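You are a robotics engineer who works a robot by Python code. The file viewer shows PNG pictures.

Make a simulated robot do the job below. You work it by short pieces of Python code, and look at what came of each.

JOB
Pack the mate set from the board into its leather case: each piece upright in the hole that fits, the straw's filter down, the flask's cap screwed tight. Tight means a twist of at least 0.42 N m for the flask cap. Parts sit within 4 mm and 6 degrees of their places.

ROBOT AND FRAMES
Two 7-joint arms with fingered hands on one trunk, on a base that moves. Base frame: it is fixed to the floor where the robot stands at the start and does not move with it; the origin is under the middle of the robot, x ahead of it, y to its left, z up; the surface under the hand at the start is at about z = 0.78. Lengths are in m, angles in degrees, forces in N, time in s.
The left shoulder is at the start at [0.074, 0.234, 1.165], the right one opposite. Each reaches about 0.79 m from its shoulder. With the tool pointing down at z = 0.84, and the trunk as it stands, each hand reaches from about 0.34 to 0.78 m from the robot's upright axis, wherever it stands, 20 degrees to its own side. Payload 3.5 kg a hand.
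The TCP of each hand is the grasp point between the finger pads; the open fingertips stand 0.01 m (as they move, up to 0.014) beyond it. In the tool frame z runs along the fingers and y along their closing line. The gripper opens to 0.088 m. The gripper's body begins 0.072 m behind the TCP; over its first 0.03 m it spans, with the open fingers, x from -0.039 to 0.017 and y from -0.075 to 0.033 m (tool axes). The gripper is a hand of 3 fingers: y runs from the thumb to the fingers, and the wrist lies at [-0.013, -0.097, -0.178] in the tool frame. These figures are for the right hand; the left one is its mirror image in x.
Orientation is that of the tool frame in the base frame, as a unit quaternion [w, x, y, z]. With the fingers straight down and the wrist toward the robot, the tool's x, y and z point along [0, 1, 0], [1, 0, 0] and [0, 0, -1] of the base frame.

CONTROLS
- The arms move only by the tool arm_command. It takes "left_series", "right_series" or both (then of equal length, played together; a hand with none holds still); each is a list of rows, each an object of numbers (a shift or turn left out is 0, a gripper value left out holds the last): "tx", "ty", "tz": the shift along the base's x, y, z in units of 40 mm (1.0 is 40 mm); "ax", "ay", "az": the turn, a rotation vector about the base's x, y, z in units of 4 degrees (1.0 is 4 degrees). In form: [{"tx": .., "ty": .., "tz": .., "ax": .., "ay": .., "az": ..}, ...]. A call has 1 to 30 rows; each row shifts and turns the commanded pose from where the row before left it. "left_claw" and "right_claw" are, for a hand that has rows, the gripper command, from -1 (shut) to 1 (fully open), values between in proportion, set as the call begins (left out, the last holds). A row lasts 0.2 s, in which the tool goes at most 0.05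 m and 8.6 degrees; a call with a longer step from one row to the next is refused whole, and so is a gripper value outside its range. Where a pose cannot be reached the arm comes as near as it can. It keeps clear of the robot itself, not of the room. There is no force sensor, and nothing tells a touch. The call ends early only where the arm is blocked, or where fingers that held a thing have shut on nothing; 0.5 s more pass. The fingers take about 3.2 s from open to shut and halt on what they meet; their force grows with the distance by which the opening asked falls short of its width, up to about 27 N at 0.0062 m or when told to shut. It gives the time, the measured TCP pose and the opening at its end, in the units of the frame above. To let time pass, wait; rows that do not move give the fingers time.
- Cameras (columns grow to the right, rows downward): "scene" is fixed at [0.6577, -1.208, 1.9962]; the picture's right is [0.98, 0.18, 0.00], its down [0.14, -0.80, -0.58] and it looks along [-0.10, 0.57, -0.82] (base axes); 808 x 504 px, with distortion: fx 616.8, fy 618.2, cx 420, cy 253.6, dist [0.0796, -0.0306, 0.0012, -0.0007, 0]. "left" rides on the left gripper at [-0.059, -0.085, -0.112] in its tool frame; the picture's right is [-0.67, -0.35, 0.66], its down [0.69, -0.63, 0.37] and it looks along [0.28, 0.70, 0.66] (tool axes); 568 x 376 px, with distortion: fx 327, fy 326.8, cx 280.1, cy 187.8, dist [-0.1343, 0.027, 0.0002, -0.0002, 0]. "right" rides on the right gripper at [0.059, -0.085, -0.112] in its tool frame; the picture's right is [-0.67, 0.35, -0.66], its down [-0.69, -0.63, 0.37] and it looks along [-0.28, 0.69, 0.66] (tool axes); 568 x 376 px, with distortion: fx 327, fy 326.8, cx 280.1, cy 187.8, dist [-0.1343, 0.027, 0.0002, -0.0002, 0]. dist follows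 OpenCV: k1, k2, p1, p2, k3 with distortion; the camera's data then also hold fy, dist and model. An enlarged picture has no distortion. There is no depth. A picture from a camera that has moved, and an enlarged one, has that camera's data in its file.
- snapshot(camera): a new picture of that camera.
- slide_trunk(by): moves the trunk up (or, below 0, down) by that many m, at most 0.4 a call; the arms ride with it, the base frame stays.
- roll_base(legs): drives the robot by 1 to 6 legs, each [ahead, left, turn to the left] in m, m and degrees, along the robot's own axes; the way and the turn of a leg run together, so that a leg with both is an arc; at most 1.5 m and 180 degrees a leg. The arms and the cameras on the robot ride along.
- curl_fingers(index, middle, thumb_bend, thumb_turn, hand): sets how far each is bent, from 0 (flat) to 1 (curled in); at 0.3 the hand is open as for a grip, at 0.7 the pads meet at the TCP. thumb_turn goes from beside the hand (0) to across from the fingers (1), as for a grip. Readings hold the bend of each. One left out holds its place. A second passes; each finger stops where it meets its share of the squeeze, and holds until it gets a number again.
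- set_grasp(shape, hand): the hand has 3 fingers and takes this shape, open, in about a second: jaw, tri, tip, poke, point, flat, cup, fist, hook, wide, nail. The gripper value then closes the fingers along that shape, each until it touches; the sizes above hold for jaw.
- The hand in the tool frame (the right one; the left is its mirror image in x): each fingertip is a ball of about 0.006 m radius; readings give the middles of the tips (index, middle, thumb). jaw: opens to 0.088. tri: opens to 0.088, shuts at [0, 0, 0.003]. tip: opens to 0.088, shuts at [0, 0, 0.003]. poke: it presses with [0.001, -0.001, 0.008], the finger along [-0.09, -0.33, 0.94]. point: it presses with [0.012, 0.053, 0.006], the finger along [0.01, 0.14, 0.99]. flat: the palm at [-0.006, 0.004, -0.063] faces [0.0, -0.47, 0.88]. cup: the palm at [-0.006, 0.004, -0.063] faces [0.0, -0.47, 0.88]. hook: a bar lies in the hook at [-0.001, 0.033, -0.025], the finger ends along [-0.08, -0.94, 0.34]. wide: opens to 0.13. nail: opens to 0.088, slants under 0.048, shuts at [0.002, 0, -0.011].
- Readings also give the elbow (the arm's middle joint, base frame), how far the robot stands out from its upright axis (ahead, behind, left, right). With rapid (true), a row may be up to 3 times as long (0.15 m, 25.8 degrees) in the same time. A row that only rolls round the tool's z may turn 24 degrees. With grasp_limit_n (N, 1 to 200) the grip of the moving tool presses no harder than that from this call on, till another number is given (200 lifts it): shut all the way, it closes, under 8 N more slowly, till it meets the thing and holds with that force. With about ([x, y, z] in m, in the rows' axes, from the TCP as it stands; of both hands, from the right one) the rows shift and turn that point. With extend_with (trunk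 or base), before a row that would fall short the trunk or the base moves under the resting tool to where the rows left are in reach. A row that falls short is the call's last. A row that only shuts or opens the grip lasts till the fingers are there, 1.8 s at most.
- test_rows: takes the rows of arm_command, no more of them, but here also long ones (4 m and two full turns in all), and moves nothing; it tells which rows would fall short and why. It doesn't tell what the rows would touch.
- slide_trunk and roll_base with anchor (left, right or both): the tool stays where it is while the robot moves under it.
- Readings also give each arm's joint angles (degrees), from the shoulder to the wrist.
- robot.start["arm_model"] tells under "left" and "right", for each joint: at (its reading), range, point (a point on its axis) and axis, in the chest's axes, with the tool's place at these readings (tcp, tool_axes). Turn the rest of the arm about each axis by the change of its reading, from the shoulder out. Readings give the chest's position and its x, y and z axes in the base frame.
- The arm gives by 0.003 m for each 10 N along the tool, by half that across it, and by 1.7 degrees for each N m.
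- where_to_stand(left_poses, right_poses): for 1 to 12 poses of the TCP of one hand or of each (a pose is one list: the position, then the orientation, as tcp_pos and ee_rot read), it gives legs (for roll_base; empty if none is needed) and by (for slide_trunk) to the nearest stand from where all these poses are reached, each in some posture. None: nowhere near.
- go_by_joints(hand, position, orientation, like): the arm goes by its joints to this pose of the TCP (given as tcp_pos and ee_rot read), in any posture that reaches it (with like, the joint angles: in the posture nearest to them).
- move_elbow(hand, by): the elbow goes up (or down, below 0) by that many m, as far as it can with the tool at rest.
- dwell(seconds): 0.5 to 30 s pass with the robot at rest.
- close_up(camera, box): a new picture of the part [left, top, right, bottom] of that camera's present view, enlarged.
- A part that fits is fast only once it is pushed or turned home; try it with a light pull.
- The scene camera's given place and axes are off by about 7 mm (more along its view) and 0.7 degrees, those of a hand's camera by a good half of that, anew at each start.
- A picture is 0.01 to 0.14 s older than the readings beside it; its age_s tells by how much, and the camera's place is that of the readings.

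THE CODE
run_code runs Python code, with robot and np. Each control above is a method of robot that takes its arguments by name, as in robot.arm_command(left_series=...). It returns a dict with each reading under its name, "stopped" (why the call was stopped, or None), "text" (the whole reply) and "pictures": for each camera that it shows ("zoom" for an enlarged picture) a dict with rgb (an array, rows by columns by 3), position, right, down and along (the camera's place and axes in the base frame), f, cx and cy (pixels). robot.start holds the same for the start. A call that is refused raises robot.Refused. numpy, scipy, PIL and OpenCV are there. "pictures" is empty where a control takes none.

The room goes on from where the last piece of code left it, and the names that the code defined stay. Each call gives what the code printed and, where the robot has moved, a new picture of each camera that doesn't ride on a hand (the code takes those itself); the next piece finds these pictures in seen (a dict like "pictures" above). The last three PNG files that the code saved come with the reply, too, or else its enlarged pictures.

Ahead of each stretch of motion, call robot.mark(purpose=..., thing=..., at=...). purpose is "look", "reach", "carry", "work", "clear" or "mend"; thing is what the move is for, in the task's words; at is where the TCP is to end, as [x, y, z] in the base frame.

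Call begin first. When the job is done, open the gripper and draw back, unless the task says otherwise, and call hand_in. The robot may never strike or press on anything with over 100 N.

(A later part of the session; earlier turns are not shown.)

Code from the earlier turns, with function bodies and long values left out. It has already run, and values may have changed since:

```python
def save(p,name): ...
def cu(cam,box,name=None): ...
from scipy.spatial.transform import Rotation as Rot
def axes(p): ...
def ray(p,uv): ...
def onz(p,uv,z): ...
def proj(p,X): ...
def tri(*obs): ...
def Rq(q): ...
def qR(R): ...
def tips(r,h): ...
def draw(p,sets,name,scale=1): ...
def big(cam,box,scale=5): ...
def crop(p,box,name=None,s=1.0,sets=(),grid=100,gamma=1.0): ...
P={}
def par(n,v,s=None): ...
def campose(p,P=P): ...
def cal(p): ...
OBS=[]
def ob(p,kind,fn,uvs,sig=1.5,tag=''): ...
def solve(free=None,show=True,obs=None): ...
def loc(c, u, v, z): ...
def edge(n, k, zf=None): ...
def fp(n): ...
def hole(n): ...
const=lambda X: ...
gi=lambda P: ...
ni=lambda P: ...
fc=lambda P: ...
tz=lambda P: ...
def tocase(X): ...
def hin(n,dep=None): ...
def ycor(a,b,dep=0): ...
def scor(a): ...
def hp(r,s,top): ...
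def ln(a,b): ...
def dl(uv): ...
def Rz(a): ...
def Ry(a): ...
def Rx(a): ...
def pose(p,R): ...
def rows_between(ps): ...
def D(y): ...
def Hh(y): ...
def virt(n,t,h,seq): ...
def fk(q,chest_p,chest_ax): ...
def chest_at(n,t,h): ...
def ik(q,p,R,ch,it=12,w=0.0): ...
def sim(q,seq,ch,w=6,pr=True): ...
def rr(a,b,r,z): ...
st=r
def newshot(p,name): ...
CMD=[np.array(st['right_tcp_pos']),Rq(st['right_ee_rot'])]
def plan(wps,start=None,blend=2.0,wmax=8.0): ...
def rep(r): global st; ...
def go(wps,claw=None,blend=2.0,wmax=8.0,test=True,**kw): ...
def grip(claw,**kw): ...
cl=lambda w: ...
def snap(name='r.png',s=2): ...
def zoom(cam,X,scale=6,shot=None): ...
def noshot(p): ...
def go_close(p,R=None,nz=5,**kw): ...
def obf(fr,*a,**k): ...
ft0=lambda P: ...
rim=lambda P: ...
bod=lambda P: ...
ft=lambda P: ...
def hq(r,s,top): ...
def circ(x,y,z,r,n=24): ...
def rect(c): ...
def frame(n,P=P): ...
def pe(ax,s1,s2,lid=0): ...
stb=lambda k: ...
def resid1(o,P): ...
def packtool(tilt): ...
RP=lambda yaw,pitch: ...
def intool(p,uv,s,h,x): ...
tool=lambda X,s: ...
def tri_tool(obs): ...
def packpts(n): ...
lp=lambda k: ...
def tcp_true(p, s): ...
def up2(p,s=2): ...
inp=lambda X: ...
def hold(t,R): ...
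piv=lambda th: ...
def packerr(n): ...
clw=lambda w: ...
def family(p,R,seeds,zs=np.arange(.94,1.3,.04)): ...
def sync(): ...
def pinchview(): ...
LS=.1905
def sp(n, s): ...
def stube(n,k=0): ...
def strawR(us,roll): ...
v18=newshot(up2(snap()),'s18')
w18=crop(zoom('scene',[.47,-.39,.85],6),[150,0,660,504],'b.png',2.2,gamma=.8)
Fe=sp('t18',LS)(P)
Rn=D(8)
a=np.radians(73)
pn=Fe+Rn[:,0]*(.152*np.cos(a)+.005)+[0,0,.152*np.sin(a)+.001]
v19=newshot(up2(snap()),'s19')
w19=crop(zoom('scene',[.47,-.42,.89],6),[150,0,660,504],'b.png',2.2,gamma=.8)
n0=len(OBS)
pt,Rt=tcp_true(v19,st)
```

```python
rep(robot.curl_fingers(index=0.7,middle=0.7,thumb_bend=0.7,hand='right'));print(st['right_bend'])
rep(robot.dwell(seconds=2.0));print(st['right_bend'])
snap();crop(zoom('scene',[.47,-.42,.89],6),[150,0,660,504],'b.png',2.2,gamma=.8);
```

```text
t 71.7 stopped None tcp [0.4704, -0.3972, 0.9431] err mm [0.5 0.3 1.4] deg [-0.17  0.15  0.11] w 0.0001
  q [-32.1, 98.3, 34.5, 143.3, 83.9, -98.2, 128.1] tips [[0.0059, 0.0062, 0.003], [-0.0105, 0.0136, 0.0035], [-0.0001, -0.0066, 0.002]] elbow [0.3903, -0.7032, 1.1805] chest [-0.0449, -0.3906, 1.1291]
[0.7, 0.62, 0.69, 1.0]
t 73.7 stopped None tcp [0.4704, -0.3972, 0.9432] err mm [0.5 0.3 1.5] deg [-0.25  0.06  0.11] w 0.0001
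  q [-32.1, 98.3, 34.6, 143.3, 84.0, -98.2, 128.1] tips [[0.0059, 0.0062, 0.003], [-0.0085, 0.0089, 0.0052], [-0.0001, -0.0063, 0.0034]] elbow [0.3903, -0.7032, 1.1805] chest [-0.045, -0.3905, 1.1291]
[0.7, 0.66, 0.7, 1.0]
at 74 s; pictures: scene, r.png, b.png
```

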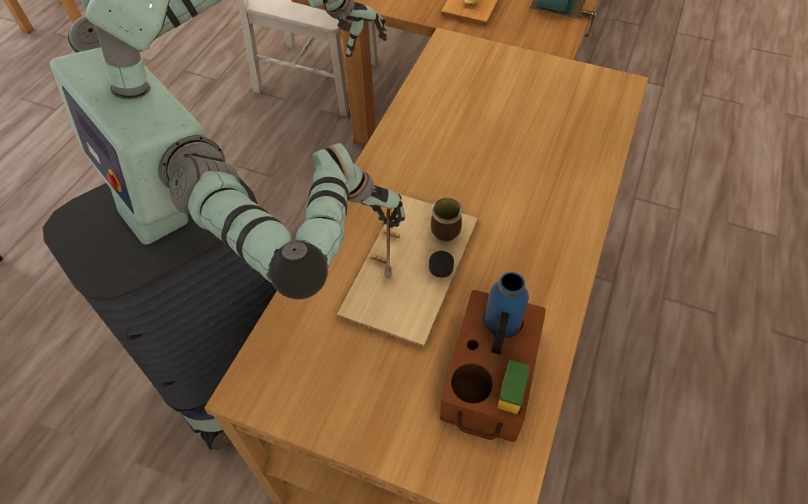

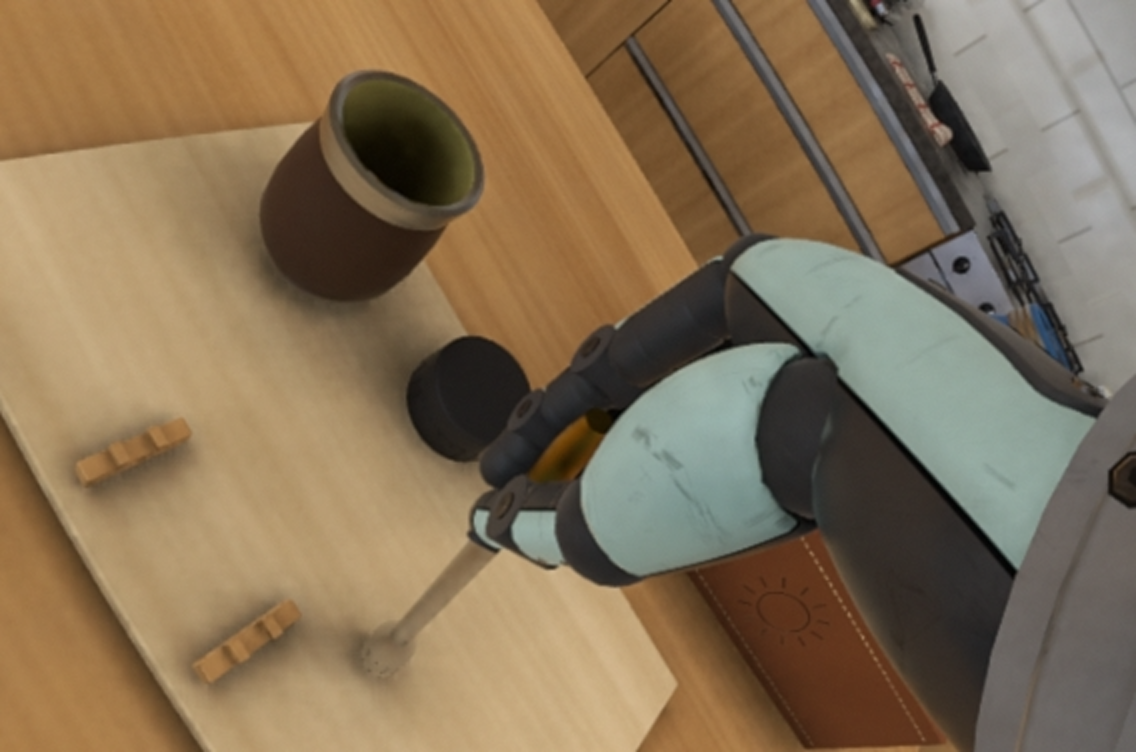

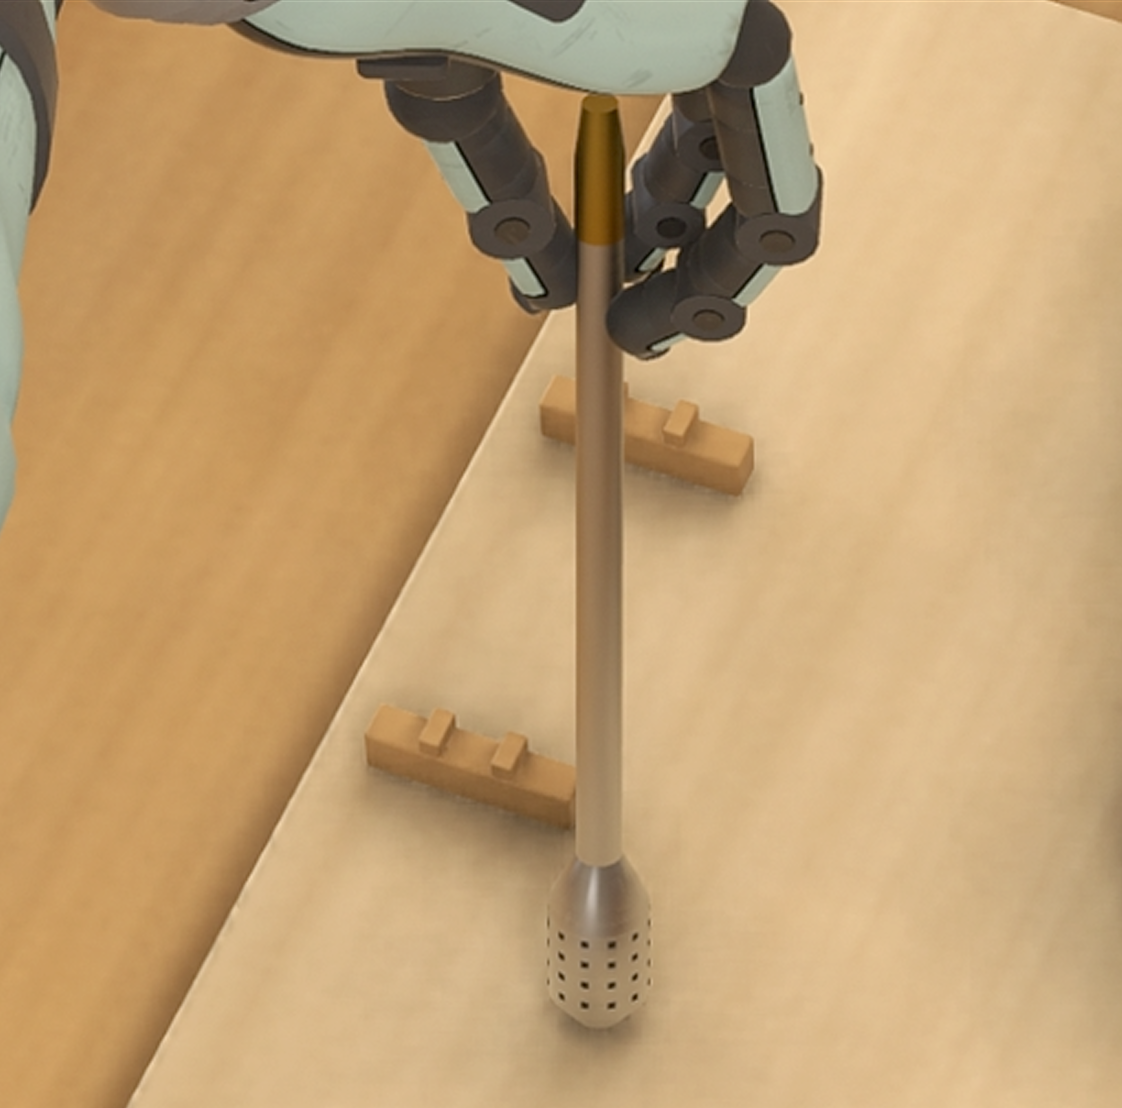

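```python
Fe=sp('t19',LS)(P)
robot.mark(purpose='carry',thing='straw',at=[float(P['hS'][0]),float(P['hS'][1]),.95])
go([([.475,-.42,.9475],D(20),.008),([.479,-.445,.950],D(32),.008),([.483,-.448,.964],D(35),.007)],blend=2,wmax=4)
print(st['right_bend'])
v20=newshot(up2(snap()),'s20');w20=crop(zoom('scene',[.48,-.445,.9],6),[150,0,660,504],'b.png',2.2,gamma=.8)
```

```text
11 rows
t 76.1 stopped None tcp [0.4841, -0.4476, 0.9639] err mm [ 1.1  0.4 -0.1] deg [-0.15 -0.05 -0.03] w 0.0001
  q [-36.6, 69.5, 52.4, 140.1, 91.2, -88.4, 67.2] tips [[0.0059, 0.0062, 0.003], [-0.0085, 0.0089, 0.0052], [-0.0001, -0.0063, 0.0034]] elbow [0.3104, -0.7775, 1.0815] chest [-0.0446, -0.3899, 1.13]
{"right joints allow a turn about the tool's z of": [60.0, -110.0]}
[0.7, 0.66, 0.7, 1.0]
at 76 s; pictures: scene, r.png, b.png
```

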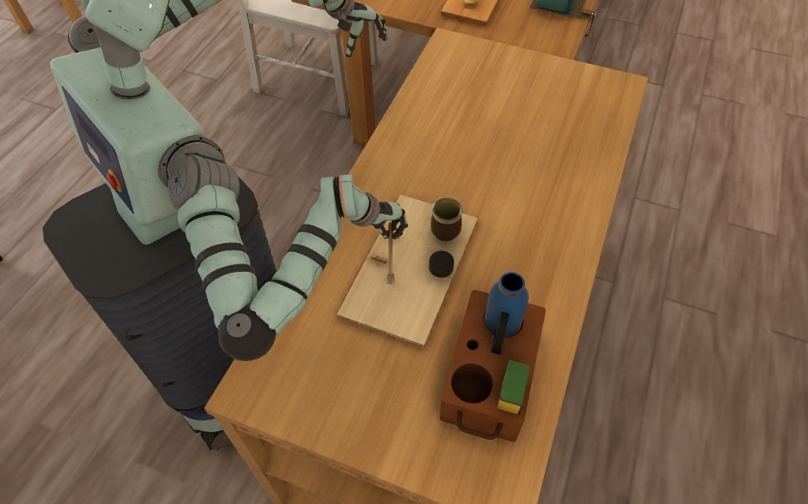

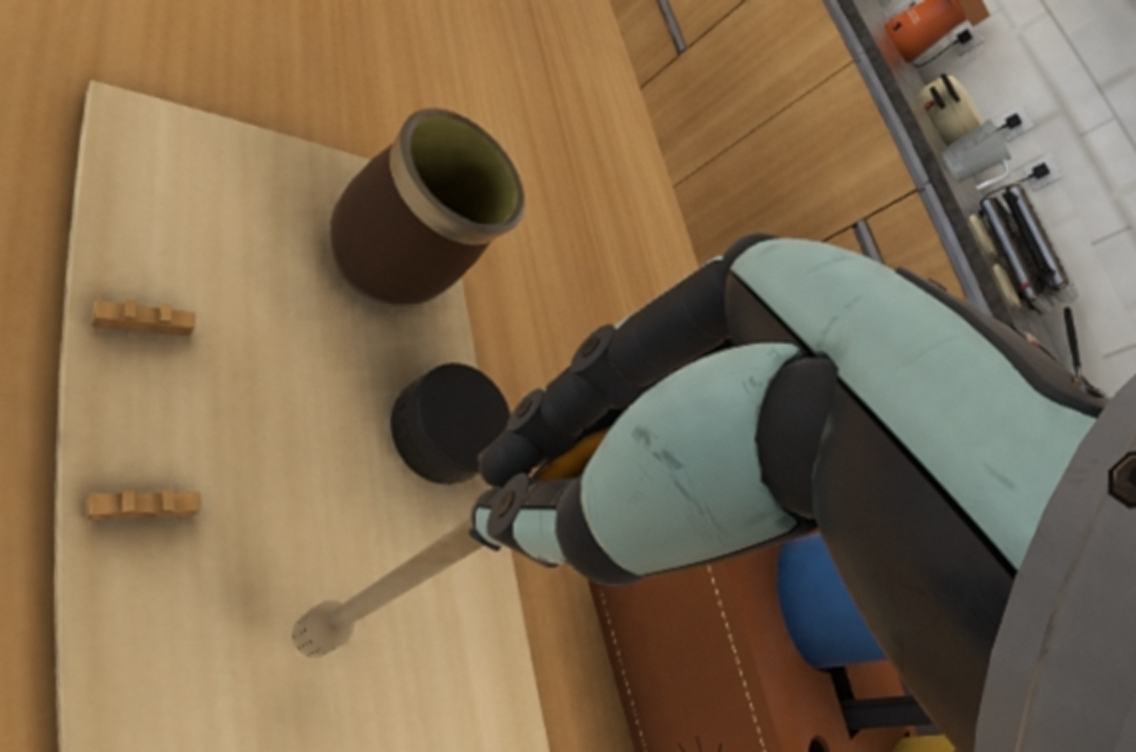

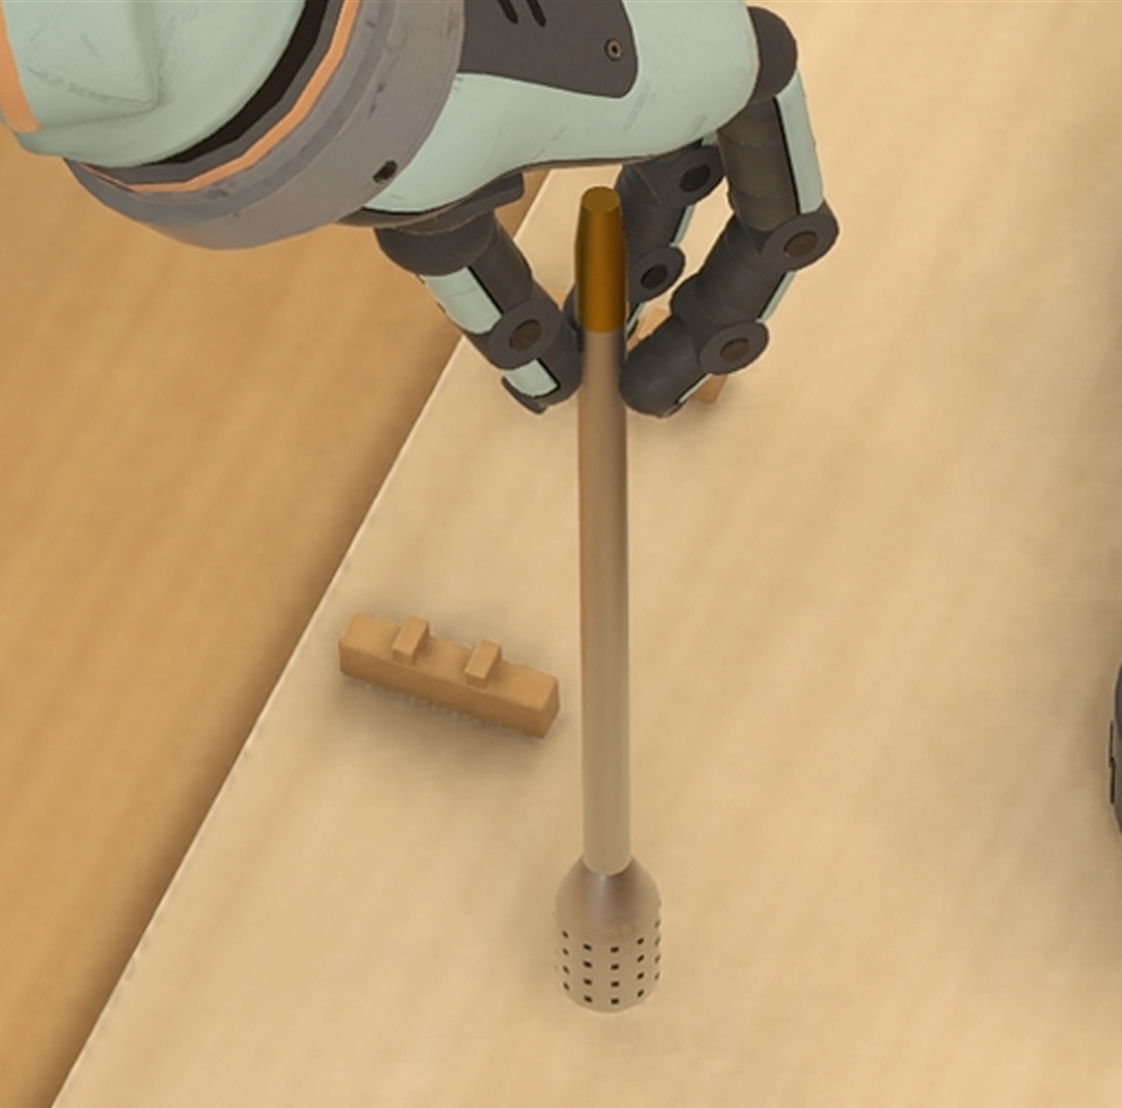

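```python
n0=len(OBS);par('t20',[.48,-.44,.995,.485,-.456,.805],[1,1,1,.05,.05,.01])
ob(v20,'tube',stube('t20'),[(468,521),(482,547),(341,603),(353,622)],1.5)
ob(w20,'pt',sp('t20',0),(600,199),2);ob(w20,'pt',sp('t20',.155),(607,860),3);ob(w20,'tube',stube('t20'),[(578,430),(626,430),(584,855),(631,855)],2)
ob(v20,'line',edge('board','f'),[(463,282),(477,366),(548,748)],1.5);ob(v20,'line',edge('board','l'),[(95,80),(366,157)],1.5);ob(v20,'line',edge('board','n'),[(88,88),(58,745)],2)
solve(free=['t20','s20'],obs=OBS[n0:]);del OBS[n0:]
pt,Rt=tcp_true(v20,st)
for s in(0,.035,LS):X=sp('t20',s)(P);print(X,(X-pt)@Rt)
endT=(sp('t20',LS)(P)-pt)@Rt
Rn=D(-62);pn=np.array([*P['hS'][:2],P['case'][5]+.022])-Rn@endT
w=[([.50,-.475,1.0],D(28),.02),([.60,-.575,pn[2]+.008],D(-12),.03),(pn,Rn,.02)]
print(robot.test_rows(right_series=rows_between(plan(w+[(pn-[0,0,.11],Rn)],blend=3,wmax=7.5)))['text']);print(pn)
```

```text
cost 5.797810349410591 45
s20 [ 0.0013 -0.      0.0005 -0.0001  0.0027 -0.0009] +- [0.0005 0.0006 0.0006 0.0014 0.0014 0.0015]
t20 [ 0.4874 -0.4457  0.9985  0.4884 -0.4716  0.8051] +- [0.0003 0.0006 0.0009 0.0003 0.0015 0.01  ]
[ 0.4874 -0.4457  0.9985] [ 0.0007  0.0029 -0.0339]
[ 0.4876 -0.4504  0.9639] [-0.003   0.0004  0.0008]
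[ 0.4884 -0.471   0.8097] [-0.0196 -0.0109  0.155 ]
every row is in reach
right fingertips at the last pose, as now bent (base frame): [[0.718, -0.636, 0.945], [0.707, -0.645, 0.943], [0.708, -0.628, 0.945]]
[ 0.7112 -0.633   1.0578]
at 76 s; pictures: scene
```

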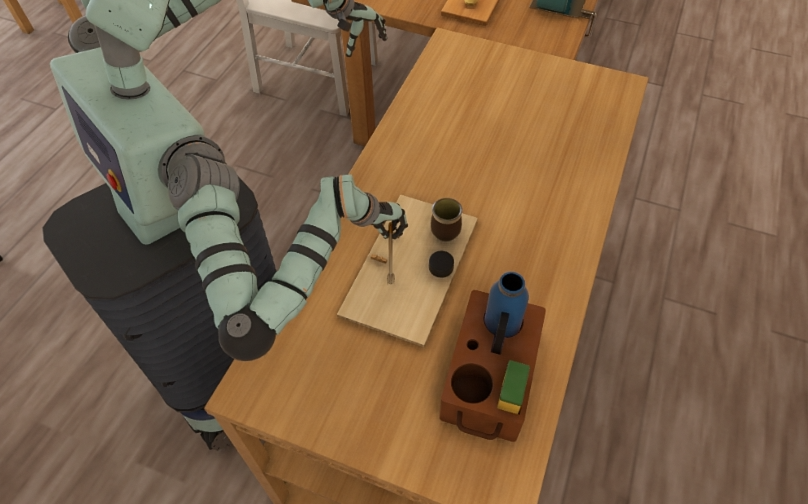

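```python
def rot_to(a,b):
    a=np.array(a)/np.linalg.norm(a);b=np.array(b,float);c=np.cross(a,b);return Rot.from_rotvec(c/np.linalg.norm(c)*np.arctan2(np.linalg.norm(c),a@b)).as_matrix()
dT=(sp('t20',1)(P)-sp('t20',0)(P))@Rt
plumb=lambda yaw:rot_to(D(yaw)@dT,[0,0,-1])@D(yaw)
Rn=plumb(-60);pn=np.array([*P['hS'][:2],P['case'][5]+.02])-Rn@endT
go([([.51,-.48,1.0],plumb(26),.02),([.61,-.58,pn[2]+.01],plumb(-18),.03),(pn,Rn,.02)],blend=3,wmax=7.5)
v21=newshot(up2(snap()),'s21');w21=crop(zoom('scene',[.69,-.632,.97],6),[150,0,660,504],'b.png',2.2,gamma=.8)
```

```text
18 rows
t 80.0 stopped None tcp [0.6915, -0.6301, 1.0576] err mm [0.4 0.6 0.2] deg [-0.22  0.05  0.06] w 0.0001
  q [-47.8, 96.1, 61.2, 87.2, 99.8, -120.7, 139.6] tips [[0.0059, 0.0062, 0.003], [-0.0085, 0.0089, 0.0052], [-0.0001, -0.0063, 0.0034]] elbow [0.3752, -0.7168, 1.1923] chest [-0.0443, -0.3881, 1.1293]
{"right joints allow a turn about the tool's z of": [30.0, -150.0]}
at 80 s; pictures: scene, r.png, b.png
```

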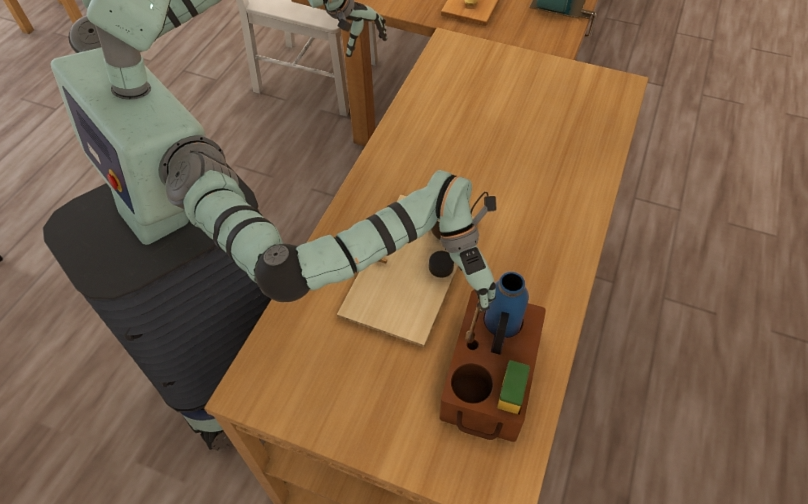

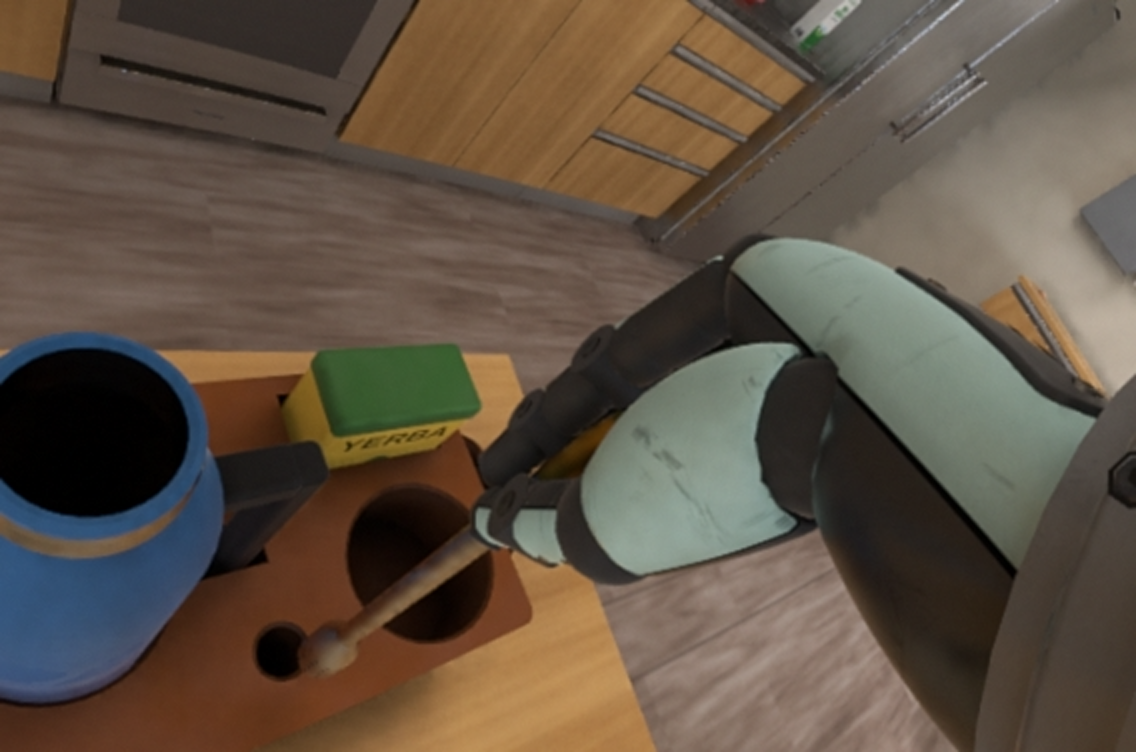

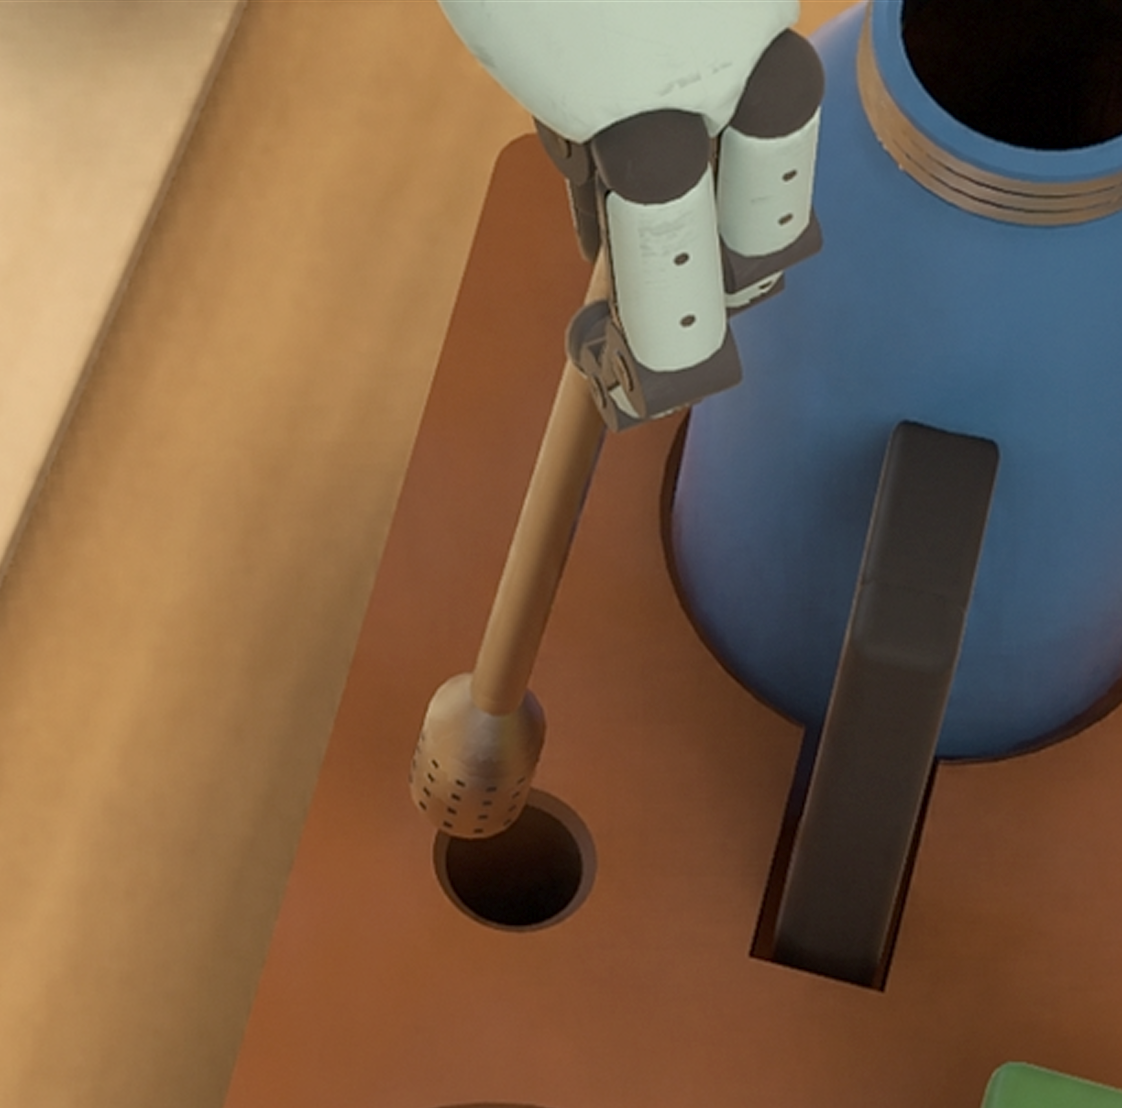

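```python
x21=crop(zoom('right',[.685,-.635,.91],4,shot='s21'),[0,0,568,376],'a.png',2,gamma=.7)
```

```text
at 80 s; pictures: a.png
```

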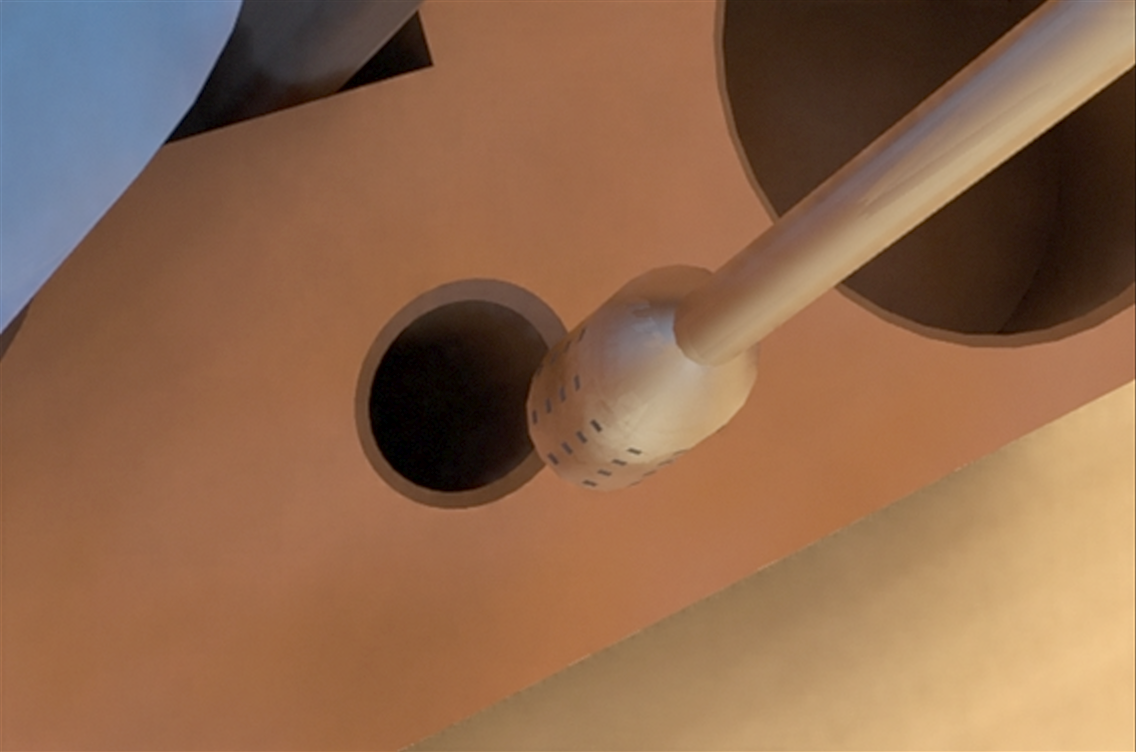

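```python
ob(x21,'circ',hole('hS'),[(355,402),(478,278),(455,509),(566,330)],3,'hS');ob(x21,'circ',hole('hG'),[(714,40),(995,347),(840,293)],3,'hG');ob(x21,'pt',scor(-1),(433,66),3,'s')
ob(v21,'line',edge('table','f'),[(165,351),(505,354)],1.5);ob(v21,'line',edge('table','r'),[(512,358),(656,749)],1.5)
par('neck2',[.743,-.565,1.024]);n2=lambda P:[*P['neck2'],P['neck_ri'][0]]
ob(v21,'circ',n2,[(90,348),(189,430),(90,517),(2,481)],1.5,'n2');ob(w21,'circ',n2,[(901,20),(1048,149),(950,112)],3,'n2')
ob(w21,'circ',hole('hS'),[(433,858),(597,862),(516,932)],3,'hS');ob(w21,'pt',scor(-1),(749,956),3);ob(w21,'pt',scor(1),(885,992),3)
n0=len(OBS);par('t21',[.69,-.63,1.09,.683,-.632,.9],[1,1,1,.05,.05,.01])
ob(x21,'tube',stube('t21'),[(718,268),(758,342),(1045,2),(1134,63)],3);ob(x21,'pt',sp('t21',.155),(712,327),4)
ob(w21,'pt',sp('t21',.155),(497,692),3);ob(w21,'tube',stube('t21'),[(566,365),(605,440),(474,675),(527,685)],2)
solve(show=['t21','s21','hS','hG','neck2','case','right','scene']);del OBS[n0:]
pt,Rt=tcp_true(v21,st)
for s in(0,.035,LS):X=sp('t21',s)(P);print(X,(X-pt)@Rt,P['hS'][:2]-X[:2])
```

```text
cost 98.81531956562051 1294
scene [ 0.005   0.0049 -0.0083  0.0029  0.0176  0.0063] +- [0.0017 0.0016 0.0015 0.0012 0.0013 0.0011]
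right [ 0.0057  0.0011  0.0025  0.0064 -0.0007 -0.0007] +- [0.0004 0.0004 0.0005 0.0012 0.0013 0.0012]
case [ 0.7362 -0.64   -0.1223  0.0796  0.13    0.8807] +- [0.0005 0.0005 0.0023 0.0003 0.0004 0.0006]
hG [ 0.6969 -0.7137  0.0413] +- [0.0005 0.0005 0.0002]
hS [ 0.6889 -0.6322  0.0124] +- [0.0004 0.0004 0.0001]
s21 [ 0.0003 -0.0001  0.0002 -0.0002  0.0004 -0.0008] +- [0.0006 0.0005 0.0006 0.0014 0.0015 0.0015]
neck2 [ 0.7447 -0.5643  1.0231] +- [0.0005 0.0005 0.0008]
t21 [ 0.6919 -0.6361  1.0918  0.6795 -0.6352  0.9   ] +- [0.0005 0.0025 0.0009 0.0008 0.0008 0.01  ]
  big right s2 cl [ 0.8 -3.5]
[ 0.6919 -0.6361  1.0918] [ 0.001   0.0077 -0.0336] [-0.003   0.0039]
[ 0.6896 -0.636   1.0569] [-0.0044  0.0037  0.0007] [-0.0008  0.0037]
[ 0.6796 -0.6352  0.9017] [-0.0286 -0.0136  0.1534] [0.0093 0.0029]
at 80 s; pictures: none, as the robot has not moved
```

```python
pa=CMD[0].copy();Ra=CMD[1].copy()
go([(pa+[.0088,.003,-.014],Ra,.007),(pa+[.0075,.003,-.034],Ra,.007),(pa+[.002,.003,-.062],Ra,.009)],blend=1.5)
snap();crop(zoom('scene',[.69,-.632,.95],6),[150,0,660,504],'b.png',2.2,gamma=.8);
```

```text
10 rows
t 82.5 stopped None tcp [0.6928, -0.6275, 0.996] err mm [-0.3  0.2  0.6] deg [-0.34  0.03  0.17] w 0.0001
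  q [-45.7, 95.8, 48.6, 89.7, 93.8, -109.3, 141.1] tips [[0.0059, 0.0062, 0.003], [-0.0085, 0.0089, 0.0052], [-0.0001, -0.0063, 0.0034]] elbow [0.3744, -0.7211, 1.1835] chest [-0.0444, -0.3882, 1.1289]
{"right joints allow a turn about the tool's z of": [40.0, -170.0]}
at 82 s; pictures: scene, r.png, b.png
```

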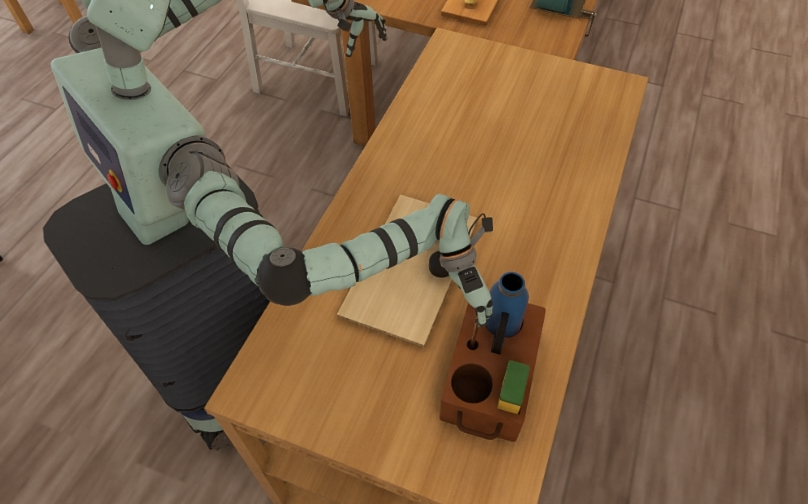

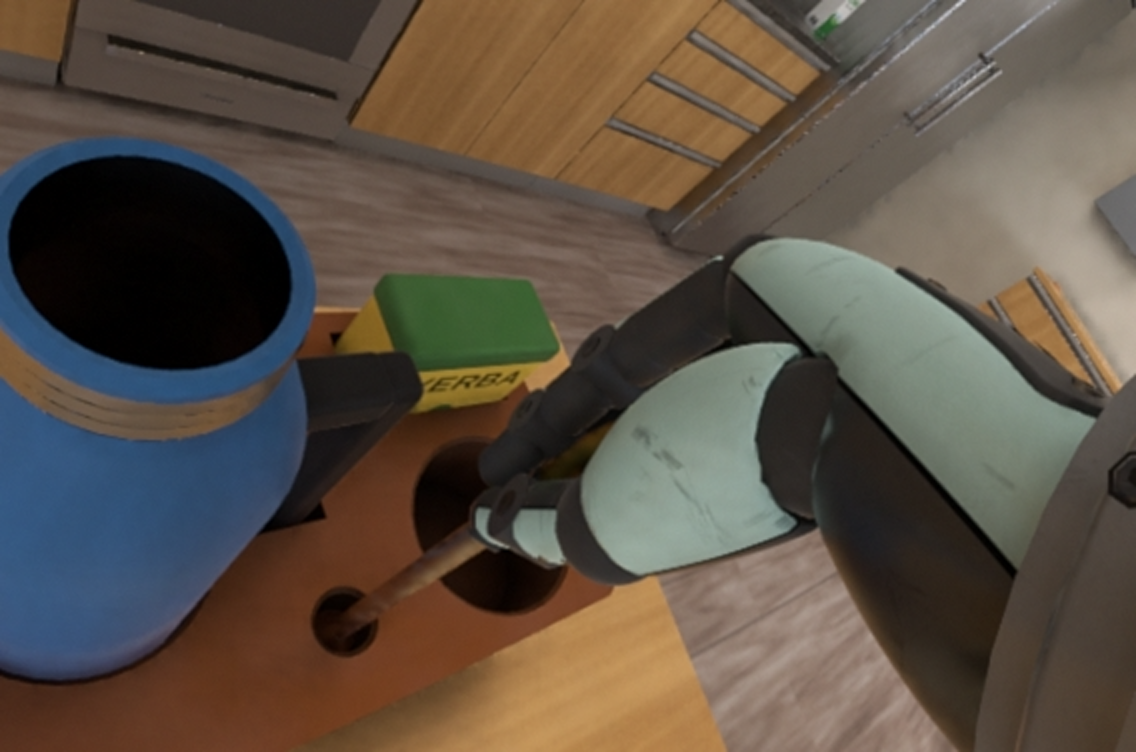

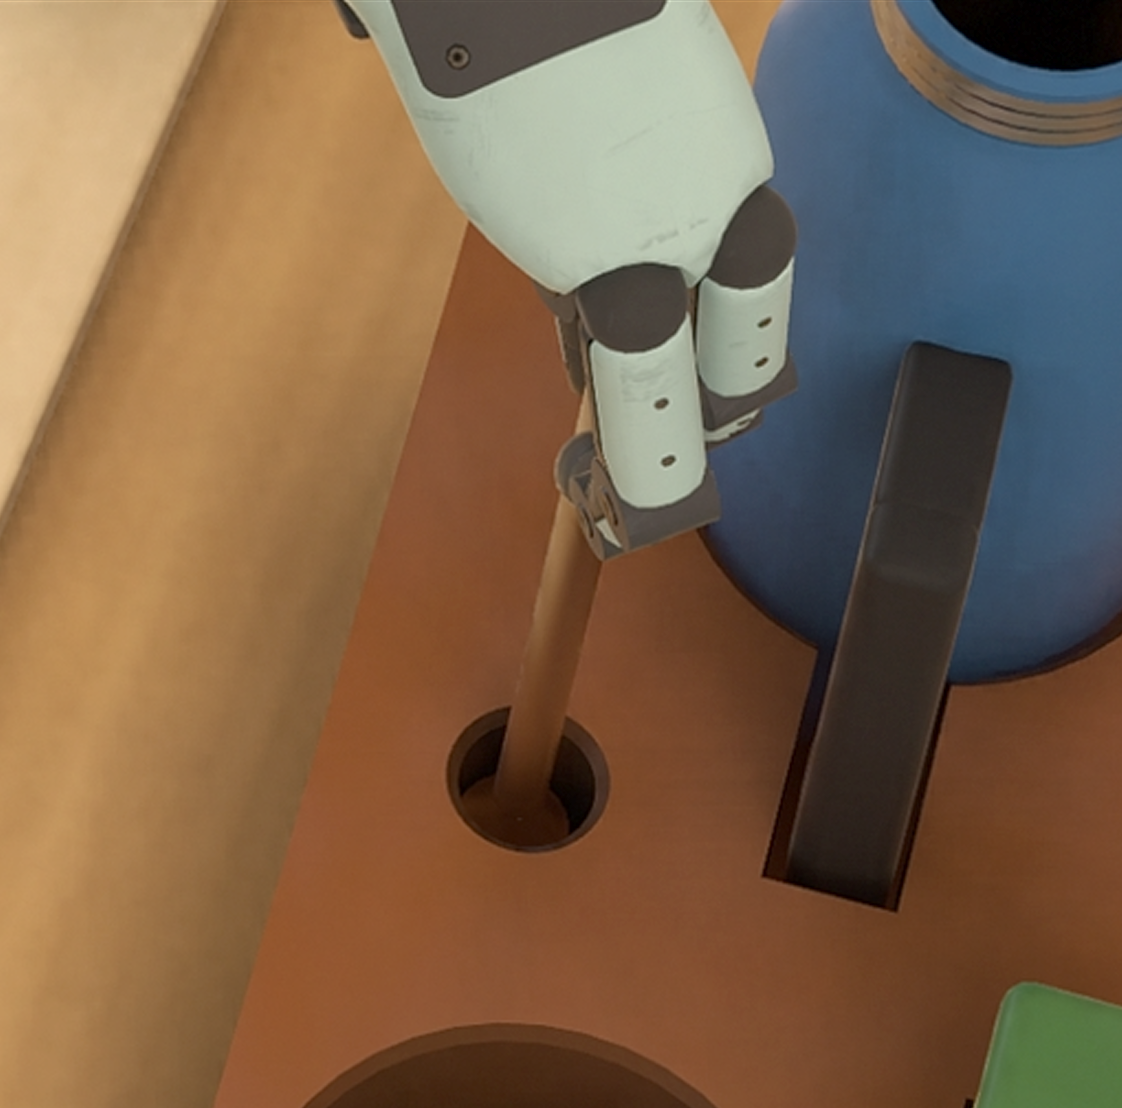

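```python
go([(pa+[0,.0035,-.102],Ra,.01),(pa+[0,.0035,-.110],Ra,.004)],blend=1.5)
snap();crop(zoom('scene',[.69,-.632,.95],6),[150,0,660,504],'b.png',2.2,gamma=.8);
```

```text
8 rows
t 84.6 stopped None tcp [0.6917, -0.628, 0.9478] err mm [ 0.6 -0.8  0.4] deg [-0.34  0.03  0.17] w 0.0001
  q [-46.1, 97.6, 39.1, 90.5, 89.9, -99.0, 143.1] tips [[0.0059, 0.0062, 0.003], [-0.0085, 0.0089, 0.0052], [-0.0001, -0.0063, 0.0034]] elbow [0.38, -0.7143, 1.1838] chest [-0.0443, -0.388, 1.1289]
{"right joints allow a turn about the tool's z of": [60.0, -170.0]}
at 85 s; pictures: scene, r.png, b.png
```

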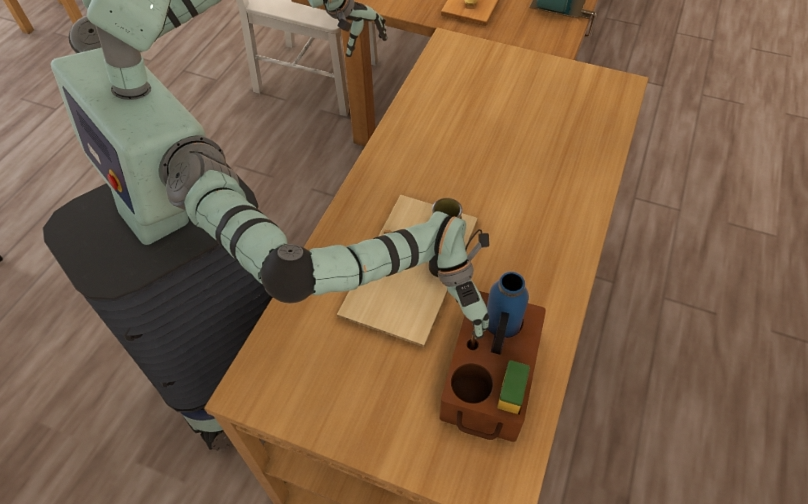

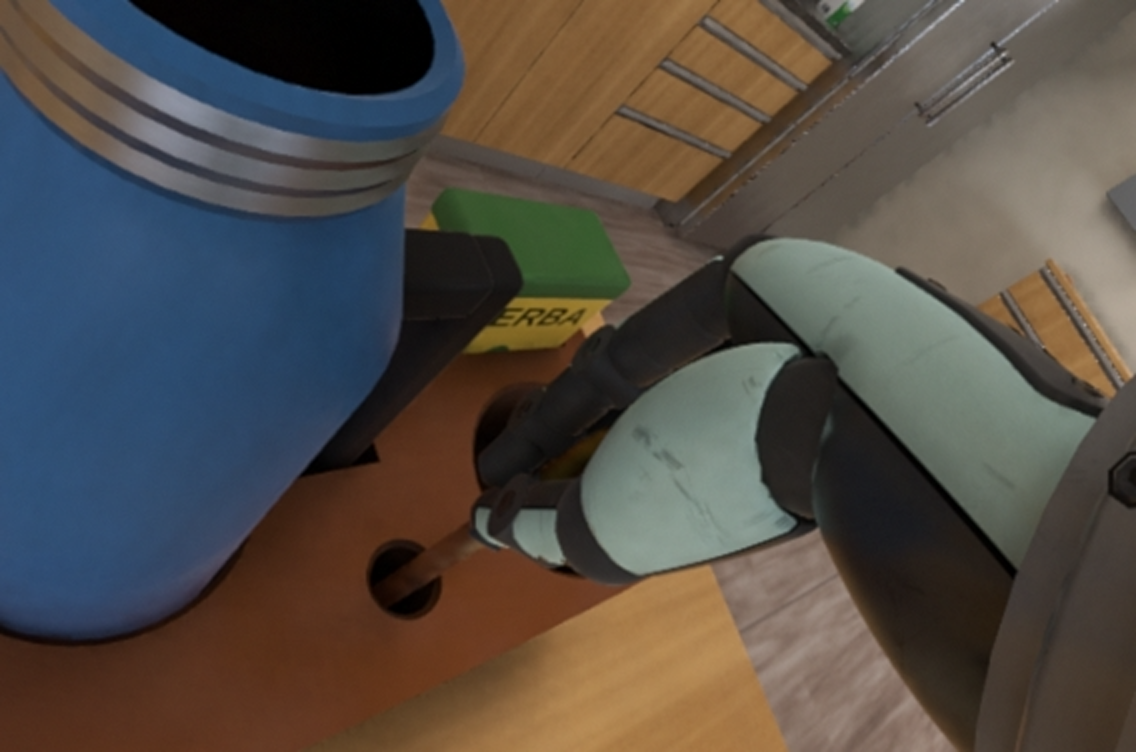

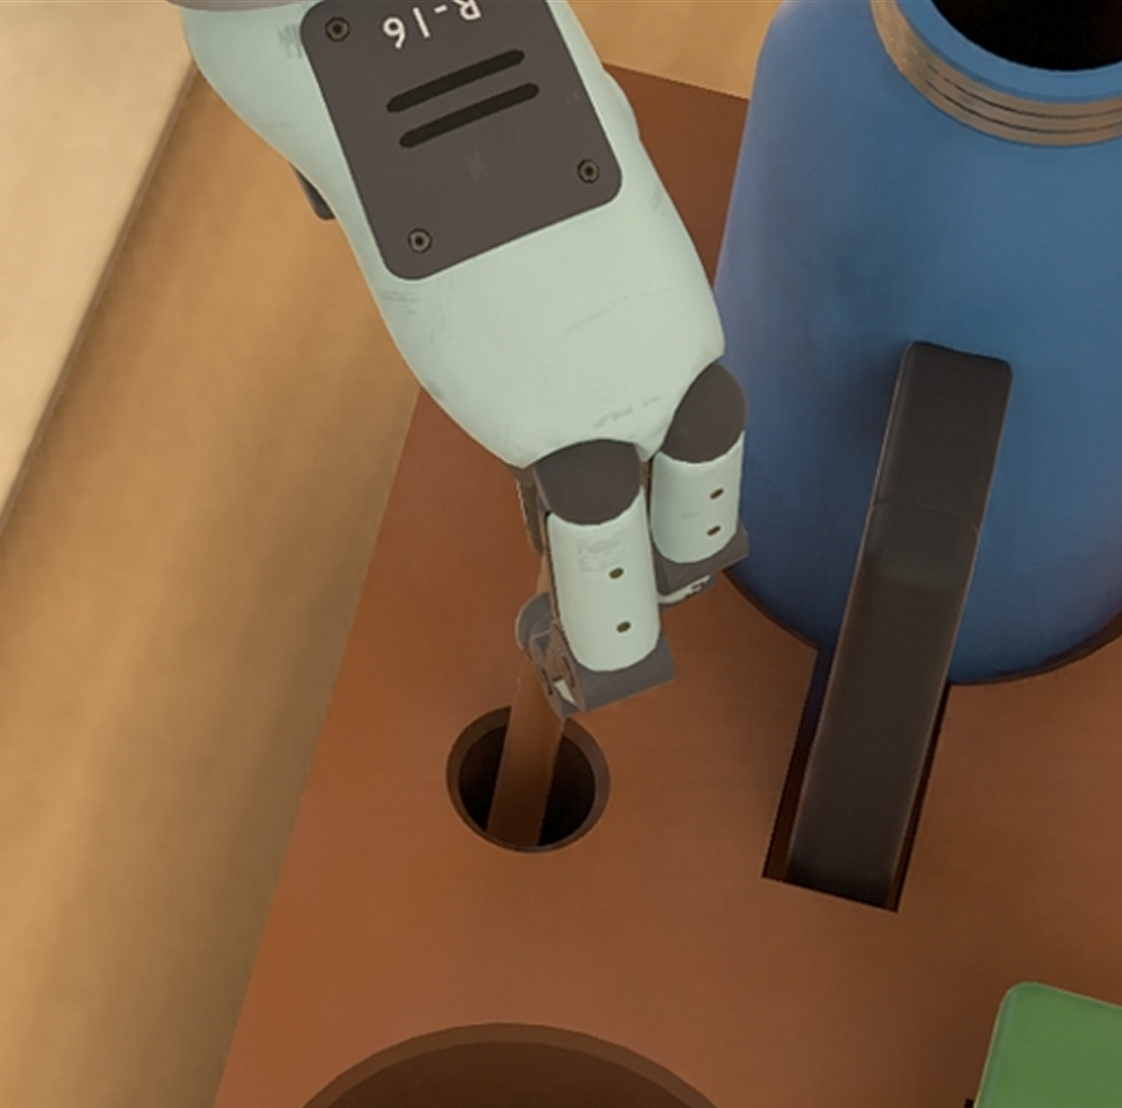

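```python
robot.mark(purpose='clear',thing='straw',at=(CMD[0]+[0,0,.06]).tolist())
grip(-0.68);print(st['right_shape'],st['right_bend'])
snap();crop(zoom('scene',[.69,-.632,.95],6),[150,0,660,504],'b.png',2.2,gamma=.8);
```

```text
t 85.9 stopped None tcp [0.6916, -0.628, 0.9479] err mm [ 0.5 -0.8  0.5] deg [-0.34  0.03  0.17] w 0.0218
  q [-46.1, 97.6, 39.1, 90.5, 89.9, -99.0, 143.1] tips [[0.0053, 0.0165, 0.0026], [-0.01, 0.016, 0.0035], [-0.0004, -0.0174, 0.0026]] elbow [0.38, -0.7143, 1.1838] chest [-0.0444, -0.3881, 1.1289]
{"right joints allow a turn about the tool's z of": [60.0, -170.0]}
wide [0.61, 0.6, 0.6, 1.0]
at 86 s; pictures: scene, r.png, b.png
```

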